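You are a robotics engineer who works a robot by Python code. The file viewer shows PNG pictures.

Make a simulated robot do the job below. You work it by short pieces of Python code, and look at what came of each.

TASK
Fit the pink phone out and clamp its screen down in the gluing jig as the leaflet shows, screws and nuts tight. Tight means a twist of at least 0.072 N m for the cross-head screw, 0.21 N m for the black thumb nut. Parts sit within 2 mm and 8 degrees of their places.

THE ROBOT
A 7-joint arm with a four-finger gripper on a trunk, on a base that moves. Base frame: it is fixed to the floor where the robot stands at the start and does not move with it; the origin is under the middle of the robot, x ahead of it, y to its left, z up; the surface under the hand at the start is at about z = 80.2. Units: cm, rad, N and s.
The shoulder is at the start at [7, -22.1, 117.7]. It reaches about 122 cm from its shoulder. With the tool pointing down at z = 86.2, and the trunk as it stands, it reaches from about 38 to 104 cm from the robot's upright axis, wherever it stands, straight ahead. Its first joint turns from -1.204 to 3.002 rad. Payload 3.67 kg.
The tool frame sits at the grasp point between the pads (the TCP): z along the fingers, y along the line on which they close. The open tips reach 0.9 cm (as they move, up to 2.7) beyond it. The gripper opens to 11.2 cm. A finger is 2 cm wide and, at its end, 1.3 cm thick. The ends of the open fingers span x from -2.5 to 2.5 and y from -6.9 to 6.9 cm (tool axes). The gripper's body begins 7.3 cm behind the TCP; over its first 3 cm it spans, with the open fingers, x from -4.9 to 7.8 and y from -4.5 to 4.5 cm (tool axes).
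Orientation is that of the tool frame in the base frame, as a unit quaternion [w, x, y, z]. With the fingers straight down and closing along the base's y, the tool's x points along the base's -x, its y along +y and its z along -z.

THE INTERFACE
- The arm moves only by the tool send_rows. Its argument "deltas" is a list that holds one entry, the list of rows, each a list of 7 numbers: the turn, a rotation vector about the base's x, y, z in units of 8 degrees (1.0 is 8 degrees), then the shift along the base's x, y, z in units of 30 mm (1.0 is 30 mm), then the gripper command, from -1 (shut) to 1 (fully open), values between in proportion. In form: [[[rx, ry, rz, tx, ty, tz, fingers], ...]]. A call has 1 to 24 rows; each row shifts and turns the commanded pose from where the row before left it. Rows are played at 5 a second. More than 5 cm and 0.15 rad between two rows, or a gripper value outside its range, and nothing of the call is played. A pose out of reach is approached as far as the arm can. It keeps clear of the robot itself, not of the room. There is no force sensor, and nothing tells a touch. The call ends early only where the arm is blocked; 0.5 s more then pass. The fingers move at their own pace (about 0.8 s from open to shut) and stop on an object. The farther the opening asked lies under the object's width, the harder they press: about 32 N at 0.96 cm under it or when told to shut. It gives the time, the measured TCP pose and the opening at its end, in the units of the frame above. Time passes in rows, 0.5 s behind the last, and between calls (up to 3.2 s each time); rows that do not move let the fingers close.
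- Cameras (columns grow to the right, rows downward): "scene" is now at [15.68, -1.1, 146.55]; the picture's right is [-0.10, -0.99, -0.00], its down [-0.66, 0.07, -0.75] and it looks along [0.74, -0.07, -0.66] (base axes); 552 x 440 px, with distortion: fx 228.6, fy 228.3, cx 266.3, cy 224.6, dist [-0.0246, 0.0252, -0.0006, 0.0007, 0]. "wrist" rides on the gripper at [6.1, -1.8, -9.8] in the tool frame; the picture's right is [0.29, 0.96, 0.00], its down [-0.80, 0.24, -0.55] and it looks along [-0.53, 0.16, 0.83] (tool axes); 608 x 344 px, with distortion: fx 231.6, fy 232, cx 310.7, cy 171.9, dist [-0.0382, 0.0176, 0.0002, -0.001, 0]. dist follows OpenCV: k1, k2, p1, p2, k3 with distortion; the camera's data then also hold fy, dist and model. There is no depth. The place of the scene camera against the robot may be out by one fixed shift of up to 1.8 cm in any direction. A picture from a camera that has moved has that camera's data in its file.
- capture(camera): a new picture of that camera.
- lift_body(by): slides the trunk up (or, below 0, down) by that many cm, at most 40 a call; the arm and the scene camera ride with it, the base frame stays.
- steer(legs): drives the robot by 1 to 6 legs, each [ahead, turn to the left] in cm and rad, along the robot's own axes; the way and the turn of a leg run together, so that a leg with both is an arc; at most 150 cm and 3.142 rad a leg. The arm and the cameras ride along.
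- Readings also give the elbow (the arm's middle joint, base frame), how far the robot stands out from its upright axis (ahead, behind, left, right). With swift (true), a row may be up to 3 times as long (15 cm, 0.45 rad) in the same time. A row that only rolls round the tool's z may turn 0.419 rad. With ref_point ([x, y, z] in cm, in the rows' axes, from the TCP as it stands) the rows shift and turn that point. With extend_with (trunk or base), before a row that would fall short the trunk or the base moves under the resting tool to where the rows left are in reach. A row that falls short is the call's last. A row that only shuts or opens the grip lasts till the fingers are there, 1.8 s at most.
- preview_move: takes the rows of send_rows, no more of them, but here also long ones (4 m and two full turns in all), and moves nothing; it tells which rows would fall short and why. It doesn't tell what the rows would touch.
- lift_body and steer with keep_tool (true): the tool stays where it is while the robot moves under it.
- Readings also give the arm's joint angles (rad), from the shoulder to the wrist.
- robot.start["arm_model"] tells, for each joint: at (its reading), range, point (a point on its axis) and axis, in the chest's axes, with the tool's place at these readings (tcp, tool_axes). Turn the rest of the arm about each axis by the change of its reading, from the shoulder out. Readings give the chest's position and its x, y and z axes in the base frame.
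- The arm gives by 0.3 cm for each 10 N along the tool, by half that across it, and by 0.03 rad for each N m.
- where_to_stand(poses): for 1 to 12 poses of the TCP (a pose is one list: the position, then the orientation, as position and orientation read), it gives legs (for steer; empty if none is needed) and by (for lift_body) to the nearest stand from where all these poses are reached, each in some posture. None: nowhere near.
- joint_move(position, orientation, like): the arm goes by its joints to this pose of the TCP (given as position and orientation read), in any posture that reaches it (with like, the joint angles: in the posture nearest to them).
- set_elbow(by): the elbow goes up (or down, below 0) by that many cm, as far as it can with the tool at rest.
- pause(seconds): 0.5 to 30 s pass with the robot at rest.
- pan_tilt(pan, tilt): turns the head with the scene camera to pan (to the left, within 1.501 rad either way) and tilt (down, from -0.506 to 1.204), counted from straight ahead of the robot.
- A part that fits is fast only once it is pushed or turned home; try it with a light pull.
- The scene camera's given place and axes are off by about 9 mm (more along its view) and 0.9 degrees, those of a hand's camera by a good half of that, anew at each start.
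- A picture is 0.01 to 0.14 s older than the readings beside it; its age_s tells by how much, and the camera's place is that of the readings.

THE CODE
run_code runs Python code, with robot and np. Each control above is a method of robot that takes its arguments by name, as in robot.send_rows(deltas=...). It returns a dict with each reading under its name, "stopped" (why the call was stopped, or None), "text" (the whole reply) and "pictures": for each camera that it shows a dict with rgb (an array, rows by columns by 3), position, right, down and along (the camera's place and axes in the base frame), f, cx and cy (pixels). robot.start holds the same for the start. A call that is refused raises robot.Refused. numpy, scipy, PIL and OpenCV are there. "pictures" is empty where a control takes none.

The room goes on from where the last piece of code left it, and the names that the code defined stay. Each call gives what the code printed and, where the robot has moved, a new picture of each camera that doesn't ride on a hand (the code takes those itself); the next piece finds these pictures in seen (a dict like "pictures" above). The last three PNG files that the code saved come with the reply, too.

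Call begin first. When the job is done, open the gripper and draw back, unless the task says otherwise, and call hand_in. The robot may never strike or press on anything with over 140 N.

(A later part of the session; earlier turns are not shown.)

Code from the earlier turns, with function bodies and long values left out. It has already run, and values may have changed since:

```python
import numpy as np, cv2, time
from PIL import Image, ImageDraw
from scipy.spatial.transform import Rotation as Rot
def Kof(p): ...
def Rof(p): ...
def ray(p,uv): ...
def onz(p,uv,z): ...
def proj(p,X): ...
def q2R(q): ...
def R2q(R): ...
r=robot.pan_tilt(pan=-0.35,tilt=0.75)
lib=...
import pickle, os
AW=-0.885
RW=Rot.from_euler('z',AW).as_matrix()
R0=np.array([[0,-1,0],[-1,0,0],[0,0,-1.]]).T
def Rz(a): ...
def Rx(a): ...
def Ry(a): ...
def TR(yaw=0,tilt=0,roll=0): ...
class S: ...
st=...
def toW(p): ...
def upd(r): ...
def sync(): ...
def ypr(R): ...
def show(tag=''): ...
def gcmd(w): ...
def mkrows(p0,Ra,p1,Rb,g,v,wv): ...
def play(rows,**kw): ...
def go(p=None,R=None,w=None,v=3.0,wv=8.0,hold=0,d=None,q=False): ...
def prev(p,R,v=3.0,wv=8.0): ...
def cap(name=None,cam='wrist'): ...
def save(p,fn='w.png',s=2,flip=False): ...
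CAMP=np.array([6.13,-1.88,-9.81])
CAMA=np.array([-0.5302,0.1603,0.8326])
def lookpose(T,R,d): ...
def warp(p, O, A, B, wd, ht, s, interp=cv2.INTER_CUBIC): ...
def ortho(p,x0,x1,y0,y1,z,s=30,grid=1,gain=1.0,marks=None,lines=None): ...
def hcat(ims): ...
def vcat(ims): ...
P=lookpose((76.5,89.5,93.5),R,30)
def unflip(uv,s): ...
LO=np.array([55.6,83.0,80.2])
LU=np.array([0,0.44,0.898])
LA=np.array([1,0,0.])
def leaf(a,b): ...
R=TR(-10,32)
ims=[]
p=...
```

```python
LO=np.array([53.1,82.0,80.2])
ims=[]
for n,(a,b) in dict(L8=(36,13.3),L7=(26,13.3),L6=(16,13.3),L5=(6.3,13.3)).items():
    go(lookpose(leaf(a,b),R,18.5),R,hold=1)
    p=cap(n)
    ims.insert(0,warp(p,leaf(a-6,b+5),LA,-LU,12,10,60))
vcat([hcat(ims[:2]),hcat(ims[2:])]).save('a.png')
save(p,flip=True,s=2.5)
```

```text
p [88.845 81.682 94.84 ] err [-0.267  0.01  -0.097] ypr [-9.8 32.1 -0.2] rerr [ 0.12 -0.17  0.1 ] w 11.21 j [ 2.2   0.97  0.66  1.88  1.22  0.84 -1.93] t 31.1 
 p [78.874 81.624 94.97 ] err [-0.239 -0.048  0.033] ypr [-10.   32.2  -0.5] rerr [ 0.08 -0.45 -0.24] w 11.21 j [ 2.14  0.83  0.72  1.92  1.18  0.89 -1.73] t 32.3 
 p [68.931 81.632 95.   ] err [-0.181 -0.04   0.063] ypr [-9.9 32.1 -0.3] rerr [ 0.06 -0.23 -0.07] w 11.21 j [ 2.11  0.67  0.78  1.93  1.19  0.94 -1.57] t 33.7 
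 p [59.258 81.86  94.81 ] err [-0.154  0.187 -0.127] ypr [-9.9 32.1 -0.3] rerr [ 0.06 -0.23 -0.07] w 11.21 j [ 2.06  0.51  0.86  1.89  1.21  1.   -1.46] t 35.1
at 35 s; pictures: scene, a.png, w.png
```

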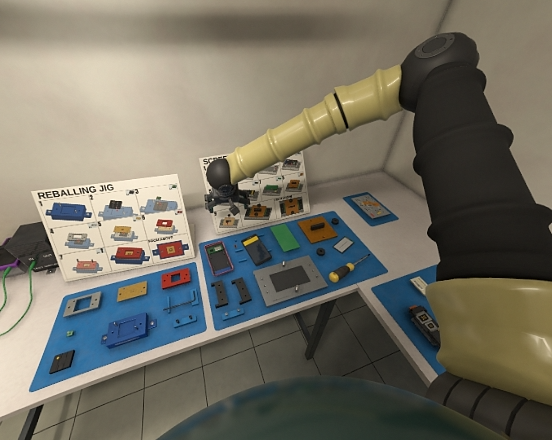

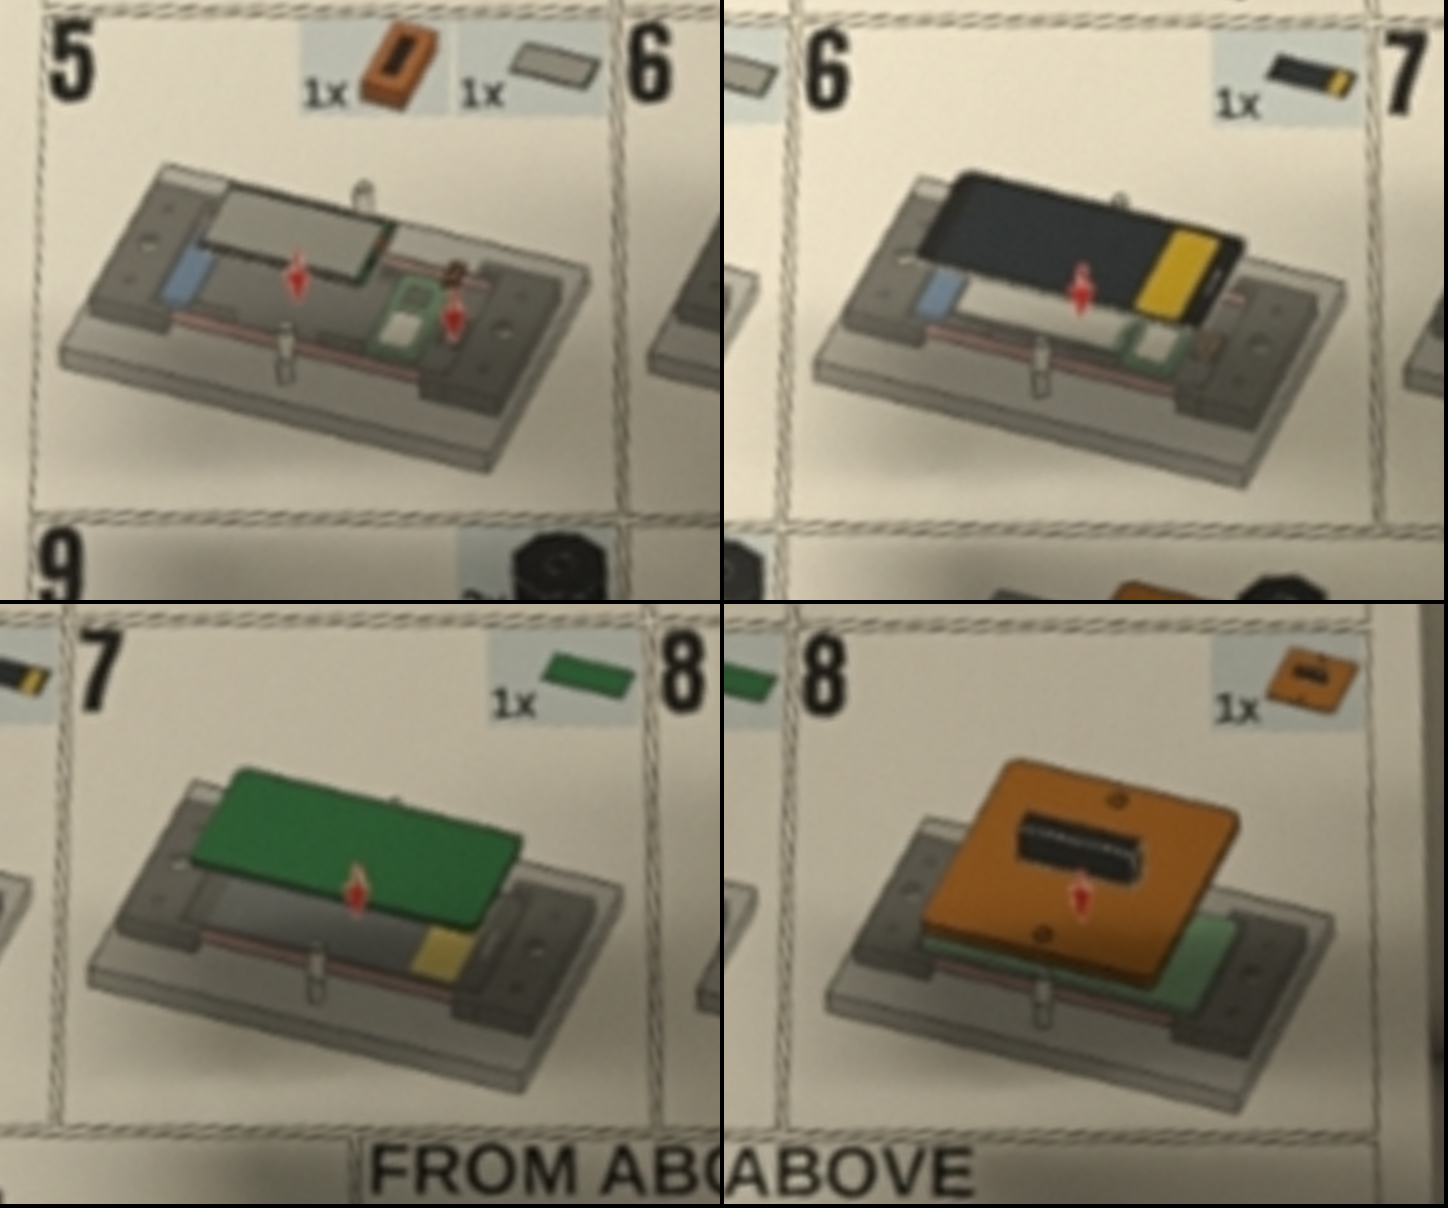

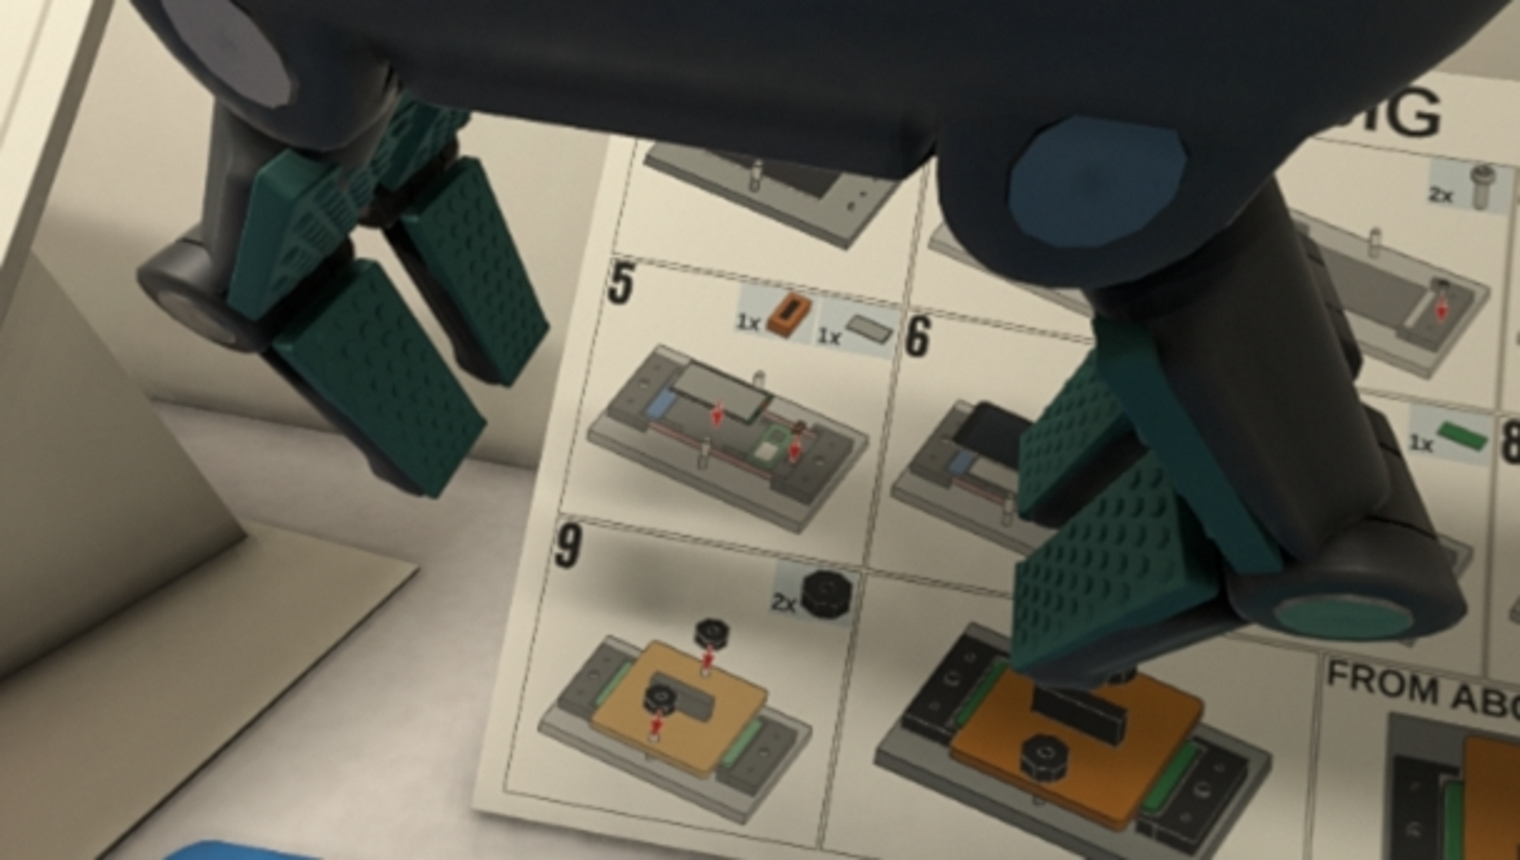

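```python
go(d=(0,-12,4))
R=TR(0,0)
ims=[]
for n,T in dict(A1=(54,71),A2=(66,71),A3=(82,71),A4=(97,70),A5=(97,54),A6=(75,54),A7=(54,54)).items():
    go(lookpose((T[0],T[1],80.5),R,22),R,hold=2)
    p=cap(n)
    ims.append(p['rgb'][::-1,::-1])
vcat([hcat(ims[0:2]),hcat(ims[2:4]),hcat(ims[4:6]),hcat(ims[6:])]).save('a.png')
save(p,flip=True,s=2.5)
```

```text
p [59.331 69.616 98.97 ] err [-0.082 -0.057  0.033] ypr [-9.7 32.2 -0.2] rerr [ 0.2  -0.25  0.2 ] w 11.21 j [ 2.18  0.59  0.87  2.19  1.19  1.1  -1.3 ] t 36.5 
 p [55.513 65.219 88.93 ] err [-0.133 -0.247 -0.077] ypr [0.1 0.2 0.2] rerr [0.19 0.18 0.11] w 11.21 j [ 1.98  0.55  0.92  2.    1.74  1.05 -1.84] t 38.4 
 p [67.505 65.472 88.88 ] err [-0.142  0.007 -0.127] ypr [ 0.1 -0.  -0.1] rerr [-0.04 -0.11  0.11] w 11.21 j [ 2.04  0.76  0.84  2.04  1.71  1.08 -2.01] t 39.8 
 p [83.365 65.48  88.92 ] err [-0.281  0.014 -0.087] ypr [ 0.1 -0.  -0.1] rerr [-0.04 -0.11  0.11] w 11.21 j [ 2.11  1.03  0.75  2.01  1.68  1.15 -2.29] t 42.0 
 p [98.529 64.494 88.91 ] err [-0.118  0.028 -0.097] ypr [ 0.1 -0.  -0.1] rerr [-0.04 -0.11  0.11] w 11.21 j [ 2.2   1.26  0.68  1.91  1.65  1.25 -2.58] t 43.8 
 p [98.32  48.732 89.03 ] err [-0.326  0.267  0.023] ypr [ 0.1  0.  -0.3] rerr [ 0.03 -0.25  0.11] w 11.21 j [ 2.38  1.68  0.66  2.25  1.44  1.53 -2.53] t 46.3 
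 p [76.557 48.348 88.82 ] err [-0.09  -0.117 -0.187] ypr [ 0.1 -0.  -0.1] rerr [-0.04 -0.11  0.11] w 11.21 j [ 2.15  1.13  0.72  2.42  1.49  1.19 -1.93] t 49.3 
 p [55.587 48.477 89.09 ] err [-0.059  0.011  0.083] ypr [-0.   0.  -0.3] rerr [ 0.03 -0.25 -0.03] w 11.21 j [ 2.    0.6   0.95  2.37  1.57  1.07 -1.48] t 51.2
at 51 s; pictures: scene, a.png, w.png
```

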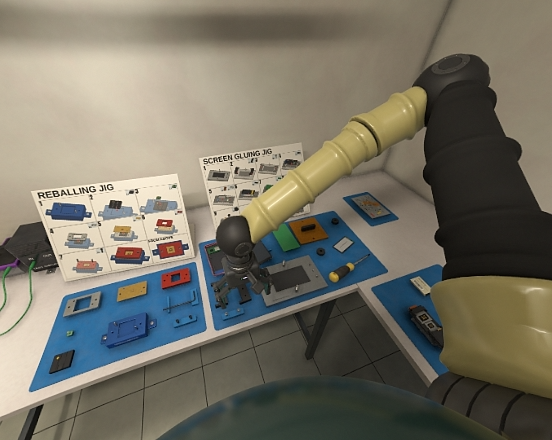

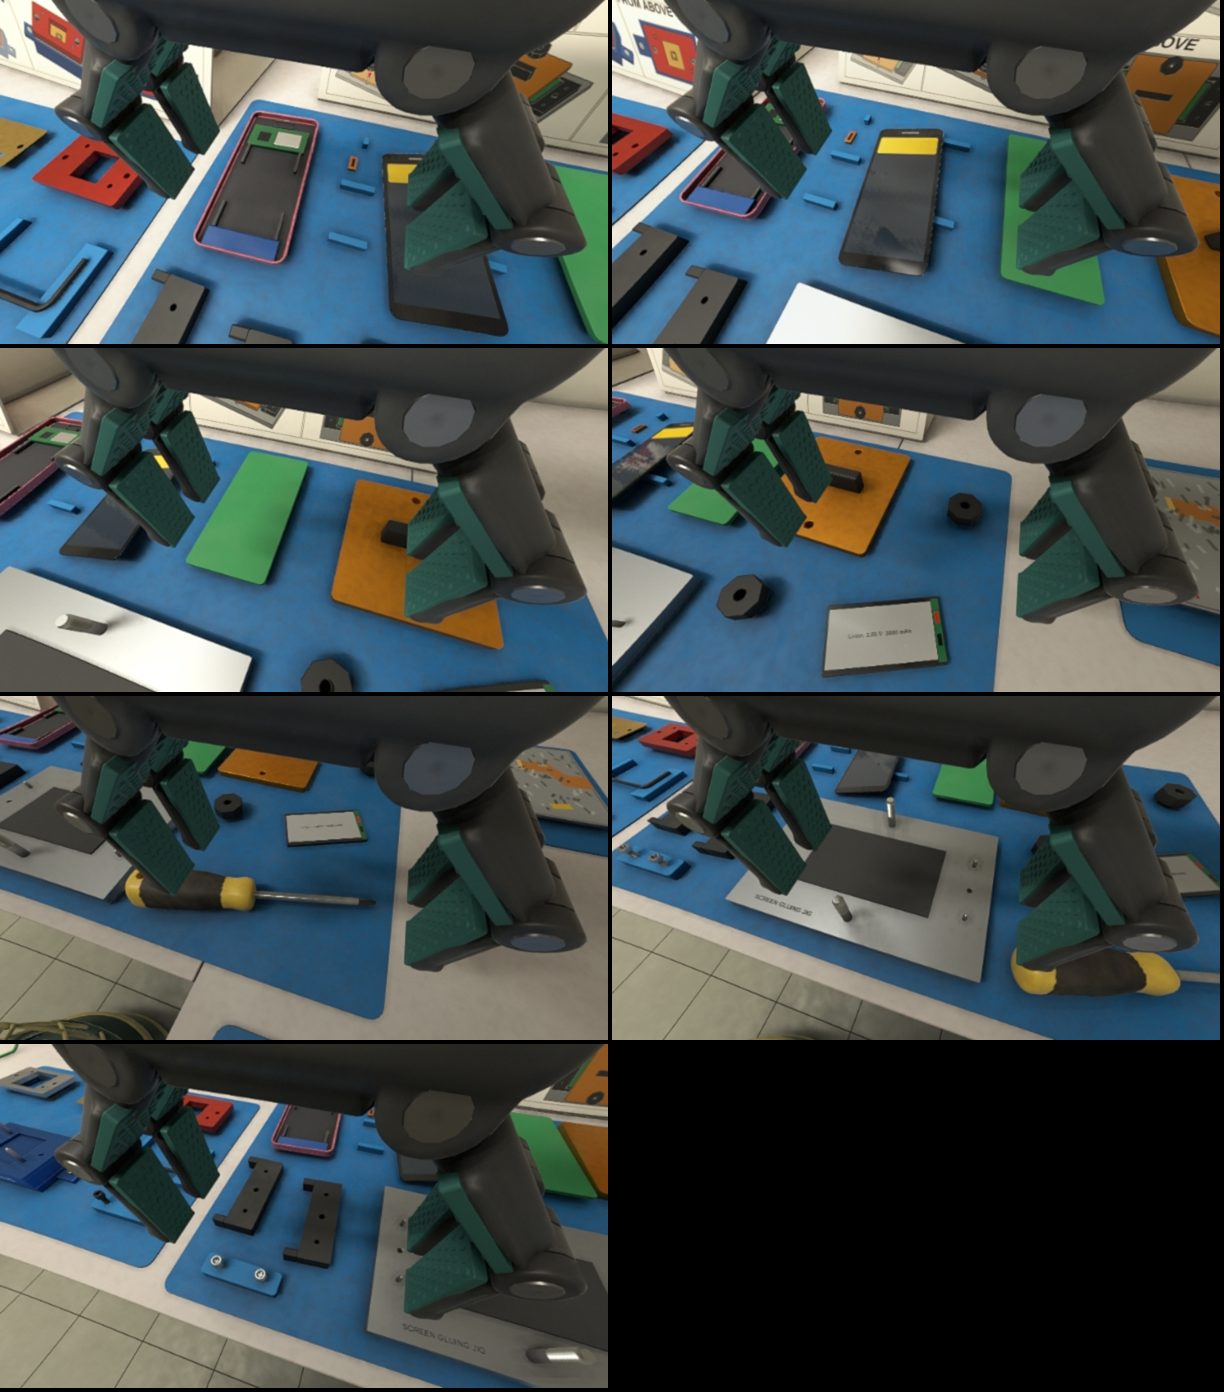

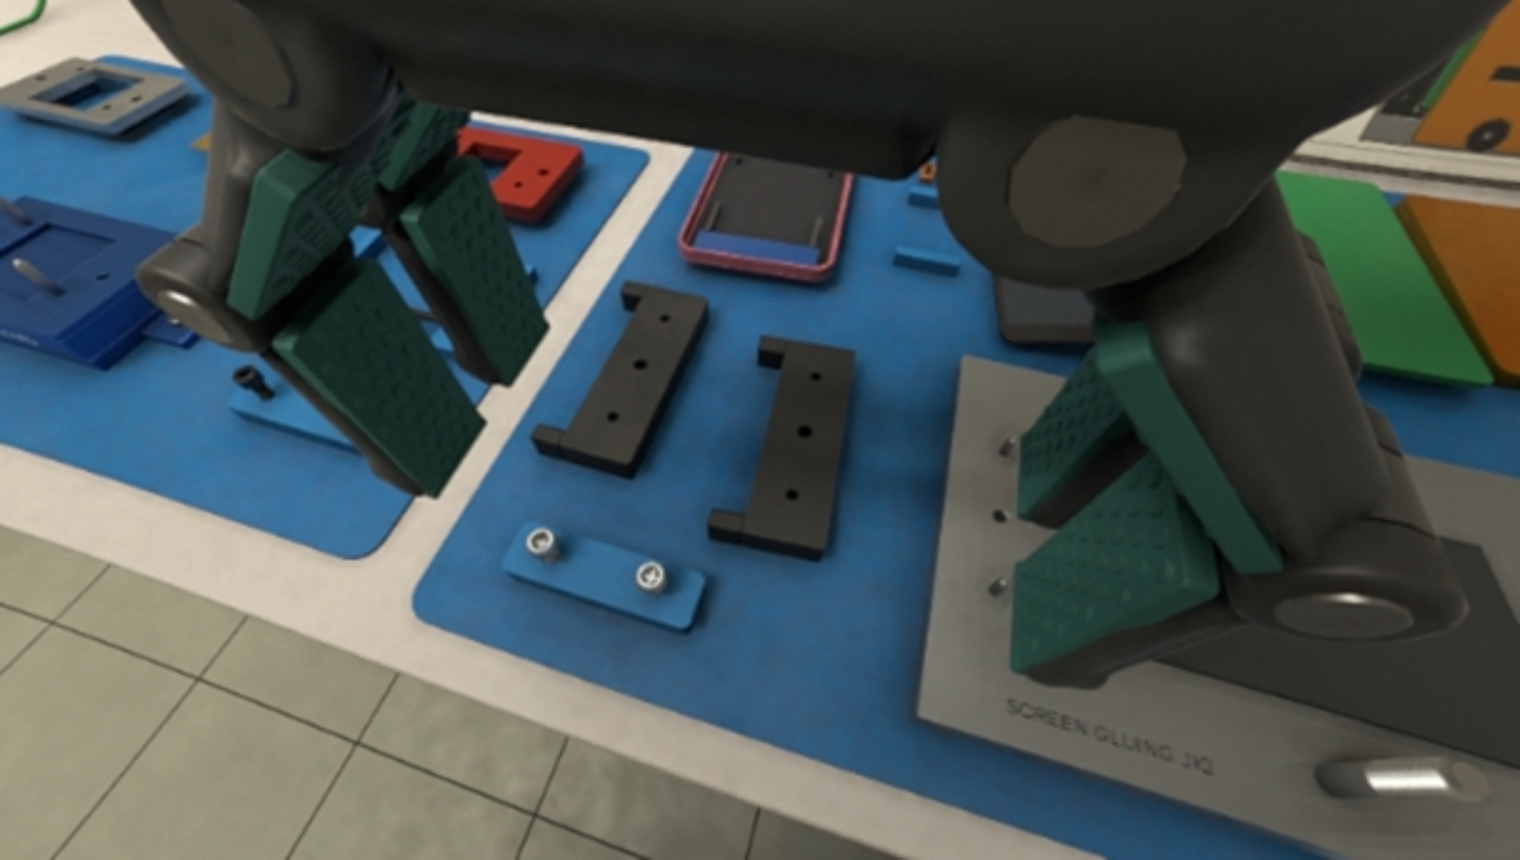

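```python
ims=[]
T=np.array((55,53,81))
for n,(yaw,tilt,d) in dict(B1=(45,0,19),B2=(0,-25,18),B3=(-45,0,19),B4=(-90,0,19),B5=(-135,-15,19),B6=(-180,0,19),B7=(-225,0,19),B8=(-180,-28,22)).items():
    R=TR(yaw,tilt)
    P=lookpose(T,R,d)
    if P[2]<86.5: P=lookpose(T,R,d+(86.5-P[2]))
    go(P,R,hold=2)
    p=cap(n)
    ims.append(p['rgb'][::-1,::-1])
vcat([hcat(ims[0:2]),hcat(ims[2:4]),hcat(ims[4:6]),hcat(ims[6:])]).save('a.png')
```

```text
p [58.37 50.93 86.91] err [-0.243 -0.106 -0.099] ypr [45.1  0.1 -0.1] rerr [0.11 0.01 0.12] w 11.21 j [ 2.    0.65  0.89  2.33  1.54  1.05 -2.35] t 52.9 
 p [55.83  52.026 87.11 ] err [-0.176 -0.068 -0.024] ypr [  0.1 -25.1   0. ] rerr [-0.14  0.04  0.09] w 11.21 j [ 1.91  0.58  0.94  2.08  2.09  1.18 -1.95] t 54.9 
 p [52.711 49.241 87.06 ] err [-0.324 -0.146  0.051] ypr [-44.8   0.   -0.2] rerr [-0.15 -0.17  0.21] w 11.21 j [ 2.12  0.41  0.78  2.32  1.62  0.85 -0.66] t 56.9 
 p [50.944 51.708 86.96 ] err [-0.112 -0.126 -0.049] ypr [-89.9  -0.1  -0.4] rerr [-0.41  0.06  0.14] w 11.21 j [2.12 0.36 0.78 2.25 1.68 0.83 0.07] t 58.7 
 p [52.36  53.754 87.84 ] err [-0.222 -0.015  0.015] ypr [-135.2  -15.4   -0.1] rerr [ 0.22  0.3  -0.17] w 11.21 j [2.12 0.51 0.75 2.35 1.28 0.72 1.07] t 60.5 
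 p [53.627 56.929 86.91 ] err [-0.207 -0.014 -0.099] ypr [-179.9    0.1   -0.4] rerr [-0.1   0.4   0.11] w 11.21 j [2.09 0.45 0.78 2.17 1.71 0.88 1.49] t 62.4 
 p [56.84  56.639 87.03 ] err [-0.125  0.026  0.021] ypr [135.1   0.4  -0.3] rerr [-0.02  0.49  0.09] w 11.21 j [2.14 0.47 0.7  2.2  1.72 0.82 2.24] t 64.1 
 p [53.155 53.763 91.31 ] err [-0.199 -0.13   0.2  ] ypr [179.9 -28.2  -0.2] rerr [0.18 0.14 0.  ] w 11.21 j [2.26 0.29 0.69 2.45 0.99 0.92 2.28] t 66.2
at 66 s; pictures: scene, a.png
```

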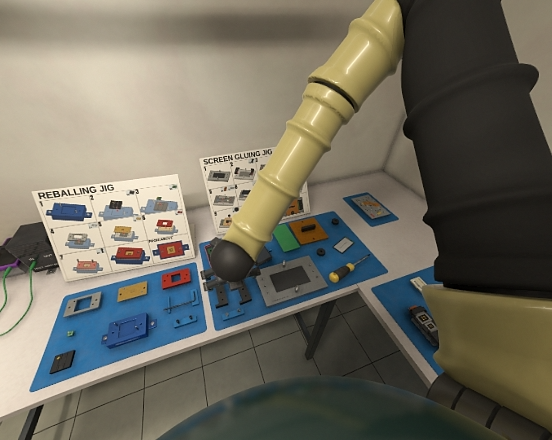

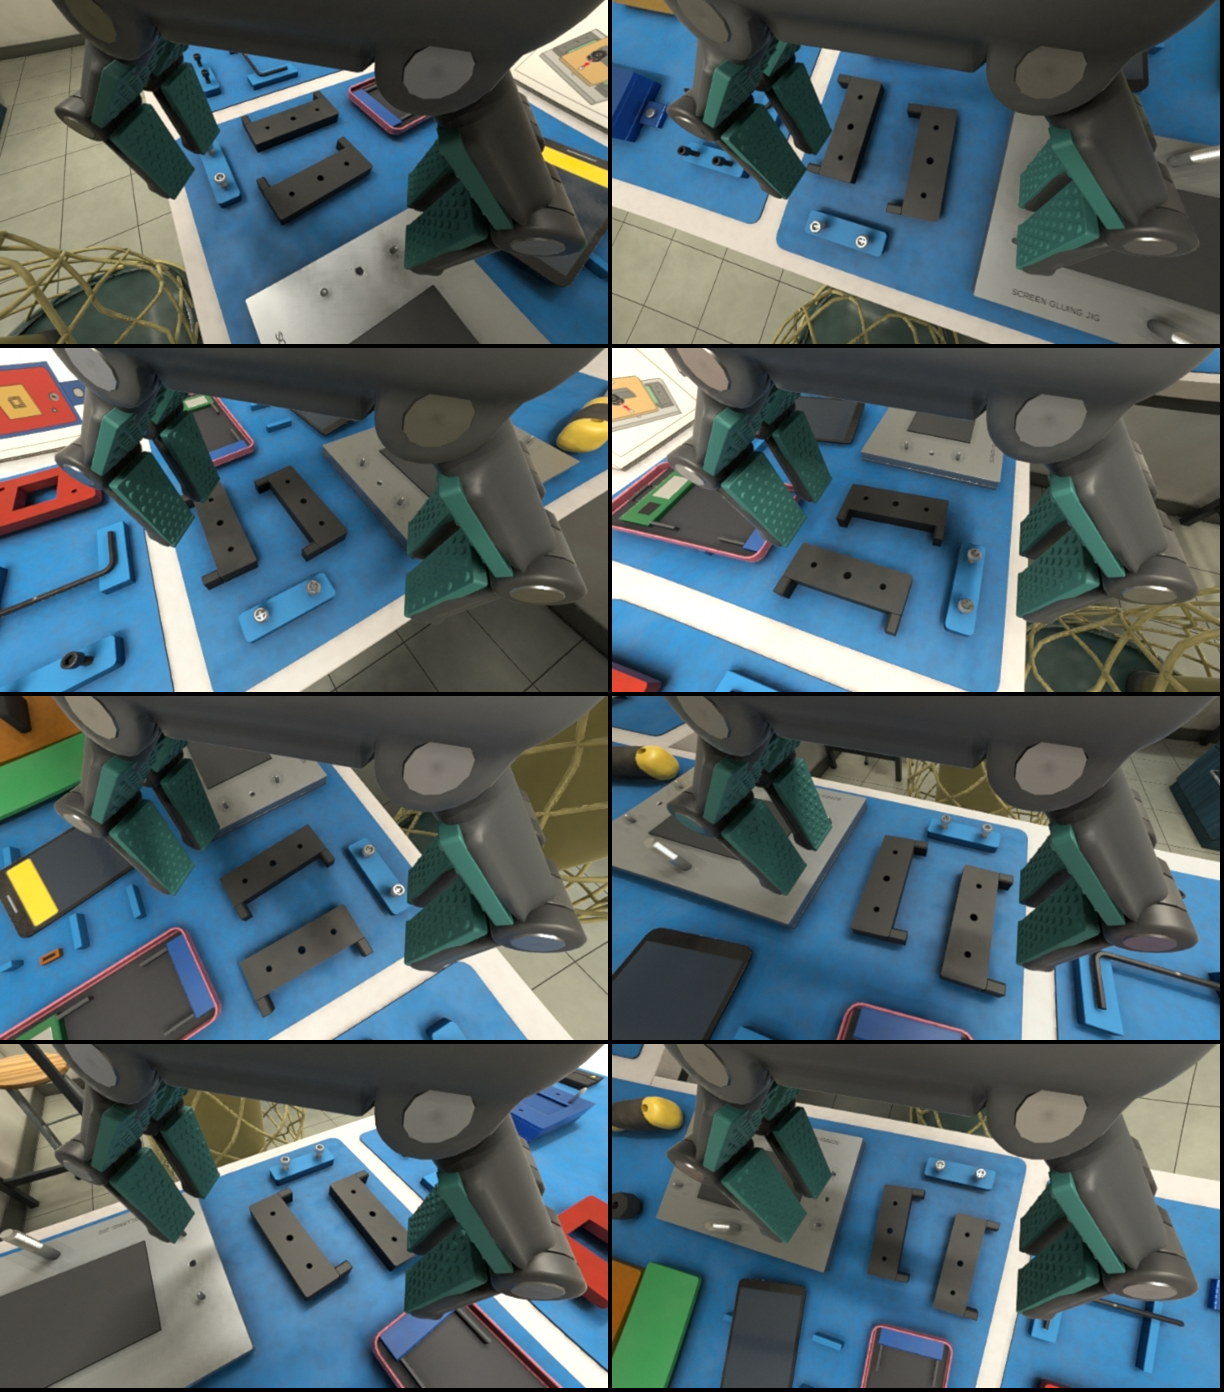

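```python
lib=r'''
from scipy.optimize import least_squares
from scipy import ndimage as ndi
def fl(u,v,s=1): return np.array([607-((u+.5)/s-.5),343-((v+.5)/s-.5)])
def blob(p,uv,r=5,dark=True,it=3):
    g=p['rgb'].astype(float).mean(2); uv=np.array(uv,float)
    for _ in range(it):
        x0,y0=int(round(uv[0])),int(round(uv[1])); R=int(r+2)
        if x0-R<0 or y0-R<0 or x0+R>607 or y0+R>343: return uv
        a=g[y0-R:y0+R+1,x0-R:x0+R+1]; yy,xx=np.mgrid[y0-R:y0+R+1,x0-R:x0+R+1]
        d=np.hypot(xx-uv[0],yy-uv[1]); bg=np.median(a[(d>r)&(d<=r+2)])
        w=(bg-a) if dark else (a-bg); w=w*(d<=r+.5); m=w.max()
        w=np.clip((w-0.25*m)/(0.5*m),0,1)
        uv=np.array([(w*xx).sum(),(w*yy).sum()])/w.sum()
    return uv
def campose(p,tp,tR,he):
    q=dict(p); Rc=tR@he[1]; q['position']=tp+tR@he[0]; q['right'],q['down'],q['along']=Rc.T; return q
def tri(ps,uvs):
    A=np.zeros((3,3)); b=np.zeros(3)
    for p,uv in zip(ps,uvs):
        d=ray(p,uv)[0]; M=np.eye(3)-np.outer(d,d); A+=M; b+=M@p['position']
    return np.linalg.solve(A,b)
'''
open('lib2.py','w').write(lib); exec(lib)
off=dict(B1=(0,0),B2=(612,0),B3=(0,348),B4=(612,348),B5=(0,696),B6=(612,696),B7=(0,1044),B8=(612,1044))
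raw=dict(
B1=dict(L1=(311,113),L2=(291,122),L3=(269,131),M1=(347,166),M2=(320,178),M3=(293,192),JL=(359,271)),
B2=dict(L1=(860,94),L2=(850,126),L3=(840,160),M1=(936,126),M2=(930,160),M3=(922,195)),
B3=dict(L2=(219,522),L3=(230,549),M1=(289,483),M2=(305,502),M3=(322,522)),
B4=dict(L1=(814,565),L2=(847,575),L3=(882,586),M1=(868,497),M2=(895,503),M3=(924,510)),
B5=dict(L1=(269,968),L2=(301,950),L3=(331,932),M1=(248,881),M2=(275,863),M3=(299,846)),
B6=dict(M1=(876,909),M2=(886,878),M3=(896,851),L1=(967,954),L2=(973,917),L3=(979,885)),
B7=dict(M1=(309,1266),M2=(289,1238),M3=(273,1213),L1=(393,1240),L2=(373,1215),L3=(355,1193),JL=(192,1263)),
B8=dict(M1=(884,1258),M2=(888,1230),M3=(893,1205),L1=(954,1293),L2=(957,1263),L3=(960,1236)))
obs={}
for n,d in raw.items():
    obs[n]={k:blob(st.pics[n],fl(u-off[n][0],v-off[n][1])) for k,(u,v) in d.items()}
obs['A7']={k:blob(st.pics['A7'],fl(u,v,2.5),r=4) for k,(u,v) in dict(L1=(665,318),L2=(640,364),L3=(612,416),M1=(815,376),M2=(804,431),M3=(792,494),JL=(1000,516)).items()}
# nominal hand-eye
hp=[];hr=[]
for n,p in st.pics.items():
    if p['cam']=='wrist': hp.append(p['tR'].T@(p['position']-p['tp'])); hr.append(p['tR'].T@Rof(p))
print(np.mean(hp,0),np.std(hp,0)); HE0=(np.mean(hp,0),Rot.from_matrix(hr).mean().as_matrix()); print(HE0[1], np.std(hr,0).max())
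def BA(obs,src='t',sp=0.08,sr=0.15,spx=0.3,he0=None,fixhe=False):
    he0=he0 or HE0
    names=list(obs); lm=sorted({k for d in obs.values() for k in d})
    X0=[tri([st.pics[n] for n in names if k in obs[n]],[obs[n][k] for n in names if k in obs[n]]) for k in lm]
    x0=np.r_[np.zeros(6),np.zeros(6*len(names)),np.ravel(X0)]
    def un(x):
        he=(he0[0]+x[:3],he0[1]@Rot.from_rotvec(np.radians(x[3:6])).as_matrix())
        return he,x[6:6+6*len(names)].reshape(-1,6),dict(zip(lm,x[6+6*len(names):].reshape(-1,3)))
    def f(x):
        he,D,X=un(x); r=[x[:3]/(0.001 if fixhe else .6),x[3:6]/(0.001 if fixhe else .7)]
        for n,dd in zip(names,D):
            p=st.pics[n]; tp,tR=(p['tp'],p['tR']) if src=='t' else (p['cp'],p['cR'])
            q=campose(p,tp+dd[:3],Rot.from_rotvec(np.radians(dd[3:])).as_matrix()@tR,he)
            r+= [dd[:3]/sp,dd[3:]/sr,((proj(q,[X[k] for k in obs[n]])-np.array(list(obs[n].values())))/spx).ravel()]
        return np.concatenate(r)
    s=least_squares(f,x0,loss='soft_l1',f_scale=2); he,D,X=un(s.x)
    C=np.linalg.inv(s.jac.T@s.jac)
    print(src,'cost',s.cost,'n',len(s.fun)-len(s.x),'he',s.x[:6],'sd',np.sqrt(np.diag(C))[:6]); print('D std',D.std(0))
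    return he,dict(zip(names,D)),X
for src in 'tc':
    he,D,X=BA(obs,src)
    for k in X: print(k,X[k])
    for k in D: print(k,D[k])
```

```text
[ 6.042 -1.83  -9.791] [0.099 0.109 0.092]
[[ 0.288 -0.797 -0.531]
 [ 0.958  0.24   0.16 ]
 [-0.    -0.554  0.832]] 0.001633531294537704
t cost 5.669230920679393 n 91 he [-0.108 -0.017 -0.135 -0.348  0.075  0.073] sd [0.214 0.113 0.34  0.177 0.315 0.498]
D std [0.043 0.044 0.037 0.016 0.016 0.039]
JL [63.24  52.965 81.383]
L1 [49.233 58.251 81.44 ]
L2 [49.214 55.603 81.438]
L3 [49.196 52.957 81.44 ]
M1 [55.998 57.026 81.432]
M2 [56.186 54.386 81.438]
M3 [56.371 51.744 81.426]
B1 [ 0.066  0.086  0.025  0.034 -0.022  0.03 ]
B2 [ 0.014  0.005  0.002  0.001  0.004 -0.013]
B3 [ 0.039  0.038 -0.053 -0.001  0.008 -0.024]
B4 [-0.052 -0.005  0.071  0.01  -0.015 -0.046]
B5 [-0.032  0.013 -0.028 -0.003  0.016  0.048]
B6 [ 0.053  0.003  0.034  0.001 -0.006  0.038]
B7 [-0.007 -0.066 -0.023 -0.031 -0.015 -0.072]
B8 [-0.018 -0.008 -0.034 -0.007  0.012  0.019]
A7 [-0.062 -0.065  0.009 -0.014  0.031  0.027]
c cost 6.8264211807910975 n 91 he [-0.379  0.068  0.322 -0.336  0.002 -0.343] sd [0.218 0.113 0.348 0.179 0.321 0.511]
D std [0.043 0.046 0.029 0.026 0.025 0.064]
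JL [63.175 53.055 81.425]
L1 [49.568 58.118 81.462]
L2 [49.564 55.553 81.457]
L3 [49.559 52.99  81.456]
M1 [56.13  56.964 81.464]
M2 [56.325 54.407 81.467]
M3 [56.519 51.846 81.454]
B1 [-0.025  0.038 -0.038 -0.001 -0.028  0.074]
B2 [-0.004 -0.008  0.002 -0.01   0.016 -0.03 ]
B3 [-0.079 -0.002 -0.022  0.001  0.011  0.068]
B4 [ 0.038 -0.072  0.024 -0.035 -0.04   0.001]
B5 [-0.053  0.086 -0.018  0.042  0.034 -0.118]
B6 [ 0.032  0.008 -0.042  0.023  0.015  0.09 ]
B7 [ 0.015 -0.029  0.021 -0.027  0.015 -0.018]
B8 [ 0.004 -0.056  0.036 -0.025 -0.002 -0.041]
A7 [ 0.067  0.036  0.038  0.034 -0.033 -0.036]
at 66 s; pictures: none, as the robot has not moved
```

```python
for n,p in st.pics.items():
    if p['cam']=='wrist':
        Rc=Rot.from_matrix(Rof(p)).as_matrix()
        p['pR']=Rc@HE0[1].T; p['pp']=p['position']-p['pR']@HE0[0]
        print(n,'pic-cmd',p['pp']-p['cp'],'read-cmd',p['tp']-p['cp'],Rot.from_matrix(p['pR']@p['cR'].T).as_rotvec(degrees=True).round(2),Rot.from_matrix(p['tR']@p['cR'].T).as_rotvec(degrees=True).round(2))
r=robot.capture(camera='wrist'); print(r.keys(), r['pictures']['wrist']['position'], st.pics['B8']['position']@RW.T)
print(st.r['text'])
```

```text
L0 pic-cmd [-0.051 -0.005 -0.125] read-cmd [-0.084 -0.105 -0.073] [-0.23 -0.03  0.22] [-0.18  0.05  0.23]
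L1 pic-cmd [-0.083 -0.089  0.058] read-cmd [-0.123 -0.18   0.003] [ 0.03 -0.28  0.01] [ 0.12 -0.17  0.1 ]
L2 pic-cmd [-0.146  0.087 -0.165] read-cmd [-0.271 -0.084 -0.127] [ 0.02 -0.13  0.05] [ 0.12 -0.17  0.1 ]
L3 pic-cmd [-0.01  -0.07  -0.065] read-cmd [-0.245 -0.006 -0.157] [ 0.13 -0.17  0.08] [ 0.12 -0.17  0.1 ]
L4 pic-cmd [-0.222  0.061 -0.03 ] read-cmd [-0.1   -0.115 -0.017] [ 0.1  -0.15  0.13] [ 0.12 -0.17  0.1 ]
L8 pic-cmd [-0.298  0.013 -0.104] read-cmd [-0.267  0.01  -0.097] [ 0.08 -0.26  0.05] [ 0.12 -0.17  0.1 ]
L7 pic-cmd [-0.118  0.001  0.002] read-cmd [-0.239 -0.048  0.033] [ 0.05 -0.31 -0.04] [ 0.08 -0.45 -0.24]
L6 pic-cmd [-0.085  0.002 -0.074] read-cmd [-0.181 -0.04   0.063] [ 0.08 -0.11 -0.11] [ 0.06 -0.23 -0.07]
L5 pic-cmd [-0.194  0.066 -0.045] read-cmd [-0.154  0.187 -0.127] [ 0.07 -0.2  -0.06] [ 0.06 -0.23 -0.07]
A1 pic-cmd [-0.165 -0.135 -0.162] read-cmd [-0.133 -0.247 -0.077] [0.22 0.1  0.09] [0.19 0.18 0.11]
A2 pic-cmd [-0.05  -0.105 -0.099] read-cmd [-0.142  0.007 -0.127] [-0.04 -0.23  0.16] [-0.04 -0.11  0.11]
A3 pic-cmd [-0.091  0.061  0.02 ] read-cmd [-0.281  0.014 -0.087] [ 0.01 -0.1   0.03] [-0.04 -0.11  0.11]
A4 pic-cmd [-0.115 -0.156 -0.055] read-cmd [-0.118  0.028 -0.097] [ 0.16 -0.12  0.12] [-0.04 -0.11  0.11]
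A5 pic-cmd [-0.264  0.116  0.029] read-cmd [-0.326  0.267  0.023] [ 0.03 -0.22  0.14] [ 0.03 -0.25  0.11]
A6 pic-cmd [-0.089 -0.15  -0.033] read-cmd [-0.09  -0.117 -0.187] [ 0.   -0.16  0.12] [-0.04 -0.11  0.11]
A7 pic-cmd [-0.081 -0.001  0.09 ] read-cmd [-0.059  0.011  0.083] [ 0.06 -0.26  0.07] [ 0.03 -0.25 -0.03]
B1 pic-cmd [-0.152 -0.073 -0.105] read-cmd [-0.243 -0.106 -0.099] [ 0.12 -0.11  0.13] [0.11 0.01 0.12]
B2 pic-cmd [-0.227  0.106 -0.012] read-cmd [-0.176 -0.068 -0.024] [-0.09  0.05  0.12] [-0.14  0.04  0.09]
B3 pic-cmd [-0.271 -0.029 -0.042] read-cmd [-0.324 -0.146  0.051] [-0.12 -0.    0.23] [-0.15 -0.17  0.21]
B4 pic-cmd [-0.141 -0.006 -0.028] read-cmd [-0.112 -0.126 -0.049] [-0.29 -0.01 -0.02] [-0.41  0.06  0.14]
B5 pic-cmd [-0.167  0.183  0.084] read-cmd [-0.222 -0.015  0.015] [ 0.07  0.28 -0.01] [ 0.22  0.3  -0.17]
B6 pic-cmd [0.025 0.09  0.007] read-cmd [-0.207 -0.014 -0.099] [-0.08  0.35  0.15] [-0.1   0.4   0.11]
B7 pic-cmd [-0.044 -0.031  0.122] read-cmd [-0.125  0.026  0.021] [ 0.02  0.47 -0.06] [-0.02  0.49  0.09]
B8 pic-cmd [-0.165  0.002  0.046] read-cmd [-0.199 -0.13   0.2  ] [ 0.25  0.01 -0.05] [0.18 0.14 0.  ]
dict_keys(['stopped', 'text', 'taken', 'pictures']) [ 74.77  -5.18 102.64] [ 74.77  -5.18 102.64]
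clock: 66.2
position: [75.27, -7.09, 91.31]
orientation: [-0.083, 0.914, 0.326, 0.229]
grip_width: 11.21
joint angles: [2.265, 0.293, 0.686, 2.454, 0.993, 0.92, 2.276]
elbow: [89.69, -34.37, 147.9]
joints allow a turn about the tool's z of: [1.571, -2.094]
trunk travel left (down, up): [-62.5, 21.5]
robot x, y, heading: [30.91, -37.7, 0.692]
stands out: [56.3, 28.0, 30.0, 44.3]
chest position: [30.89, -37.6, 117.77]
chest axes: [[0.7701, 0.638, -0.0001], [-0.638, 0.7701, 0.0], [0.0001, 0.0, 1.0]]
head pan, tilt: [-0.353, 0.75]
at 66 s; pictures: none, as the robot has not moved
```

```python
BIAS=np.array([-0.16,-0.02,-0.03])
st.cp=st.cp+BIAS
for n,p in st.pics.items():
    if p['cam']=='wrist': p['cp']=p['cp']+BIAS
lib=r'''
def est(p):
    Rc=Rot.from_matrix(Rof(p)).as_matrix()
    pR=Rc@HE0[1].T; pp=p['position']-pR@HE0[0]
    p['ep']=0.36*p['cp']+0.32*p['tp']+0.32*pp
    p['eR']=Rot.from_matrix([pR,p['tR']]).mean().as_matrix()
    return p
'''
open('lib3.py','w').write(lib); exec(lib)
ims=[]
for n,(P,yaw,tilt) in dict(C1=((52,56,98),-180,0),C2=((48,50,88),-90,0),C3=((58,54,86.5),-90,0),C4=((48,57,96),-90,-20),C5=((54,56,86.5),0,0),C6=((56,46,87),0,10),C7=((58,50,99),0,-10),C8=((56,53,85.5),0,0)).items():
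    go(P,TR(yaw,tilt),hold=2,q=True)
    p=cap(n)
    ims.append(p['rgb'][::-1,::-1])
vcat([hcat(ims[0:2]),hcat(ims[2:4]),hcat(ims[4:6]),hcat(ims[6:])]).save('a.png')
go((56,53,92))
ims=[]
for w in (7,3,1,0):
    go(w=w,hold=5); p=cap('F%d'%w); ims.append(cv2.resize(p['rgb'][::-1,::-1][20:320,100:500],None,fx=2,fy=2,interpolation=cv2.INTER_CUBIC))
vcat([hcat(ims[0:2]),hcat(ims[2:4])]).save('b.png')
```

```text
p [55.963 52.899 92.12 ] err [-0.037 -0.101  0.12 ] ypr [ 0.2 -0.2 -0.2] rerr [-0.19 -0.18  0.22] w 11.21 j [ 2.09  0.6   0.92  2.29  1.69  1.05 -1.62] t 83.2 
 p [55.914 52.887 92.07 ] err [-0.086 -0.113  0.07 ] ypr [ 0.2 -0.3 -0.1] rerr [-0.29 -0.14  0.22] w 7.01 j [ 2.09  0.6   0.92  2.29  1.69  1.05 -1.62] t 84.9 
 p [55.873 52.947 92.14 ] err [-0.127 -0.053  0.14 ] ypr [ 0.2 -0.3 -0.1] rerr [-0.29 -0.14  0.22] w 3.06 j [ 2.08  0.6   0.92  2.29  1.69  1.05 -1.62] t 86.5 
 p [55.906 52.972 92.11 ] err [-0.094 -0.028  0.11 ] ypr [ 0.2 -0.3 -0.1] rerr [-0.29 -0.14  0.22] w 1.07 j [ 2.08  0.6   0.92  2.29  1.69  1.05 -1.62] t 88.1 
 p [55.879 52.955 92.16 ] err [-0.121 -0.045  0.16 ] ypr [ 0.2 -0.3 -0. ] rerr [-0.25 -0.03  0.22] w 0.0 j [ 2.09  0.6   0.92  2.29  1.7   1.05 -1.62] t 89.7
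at 90 s; pictures: scene, a.png, b.png
```

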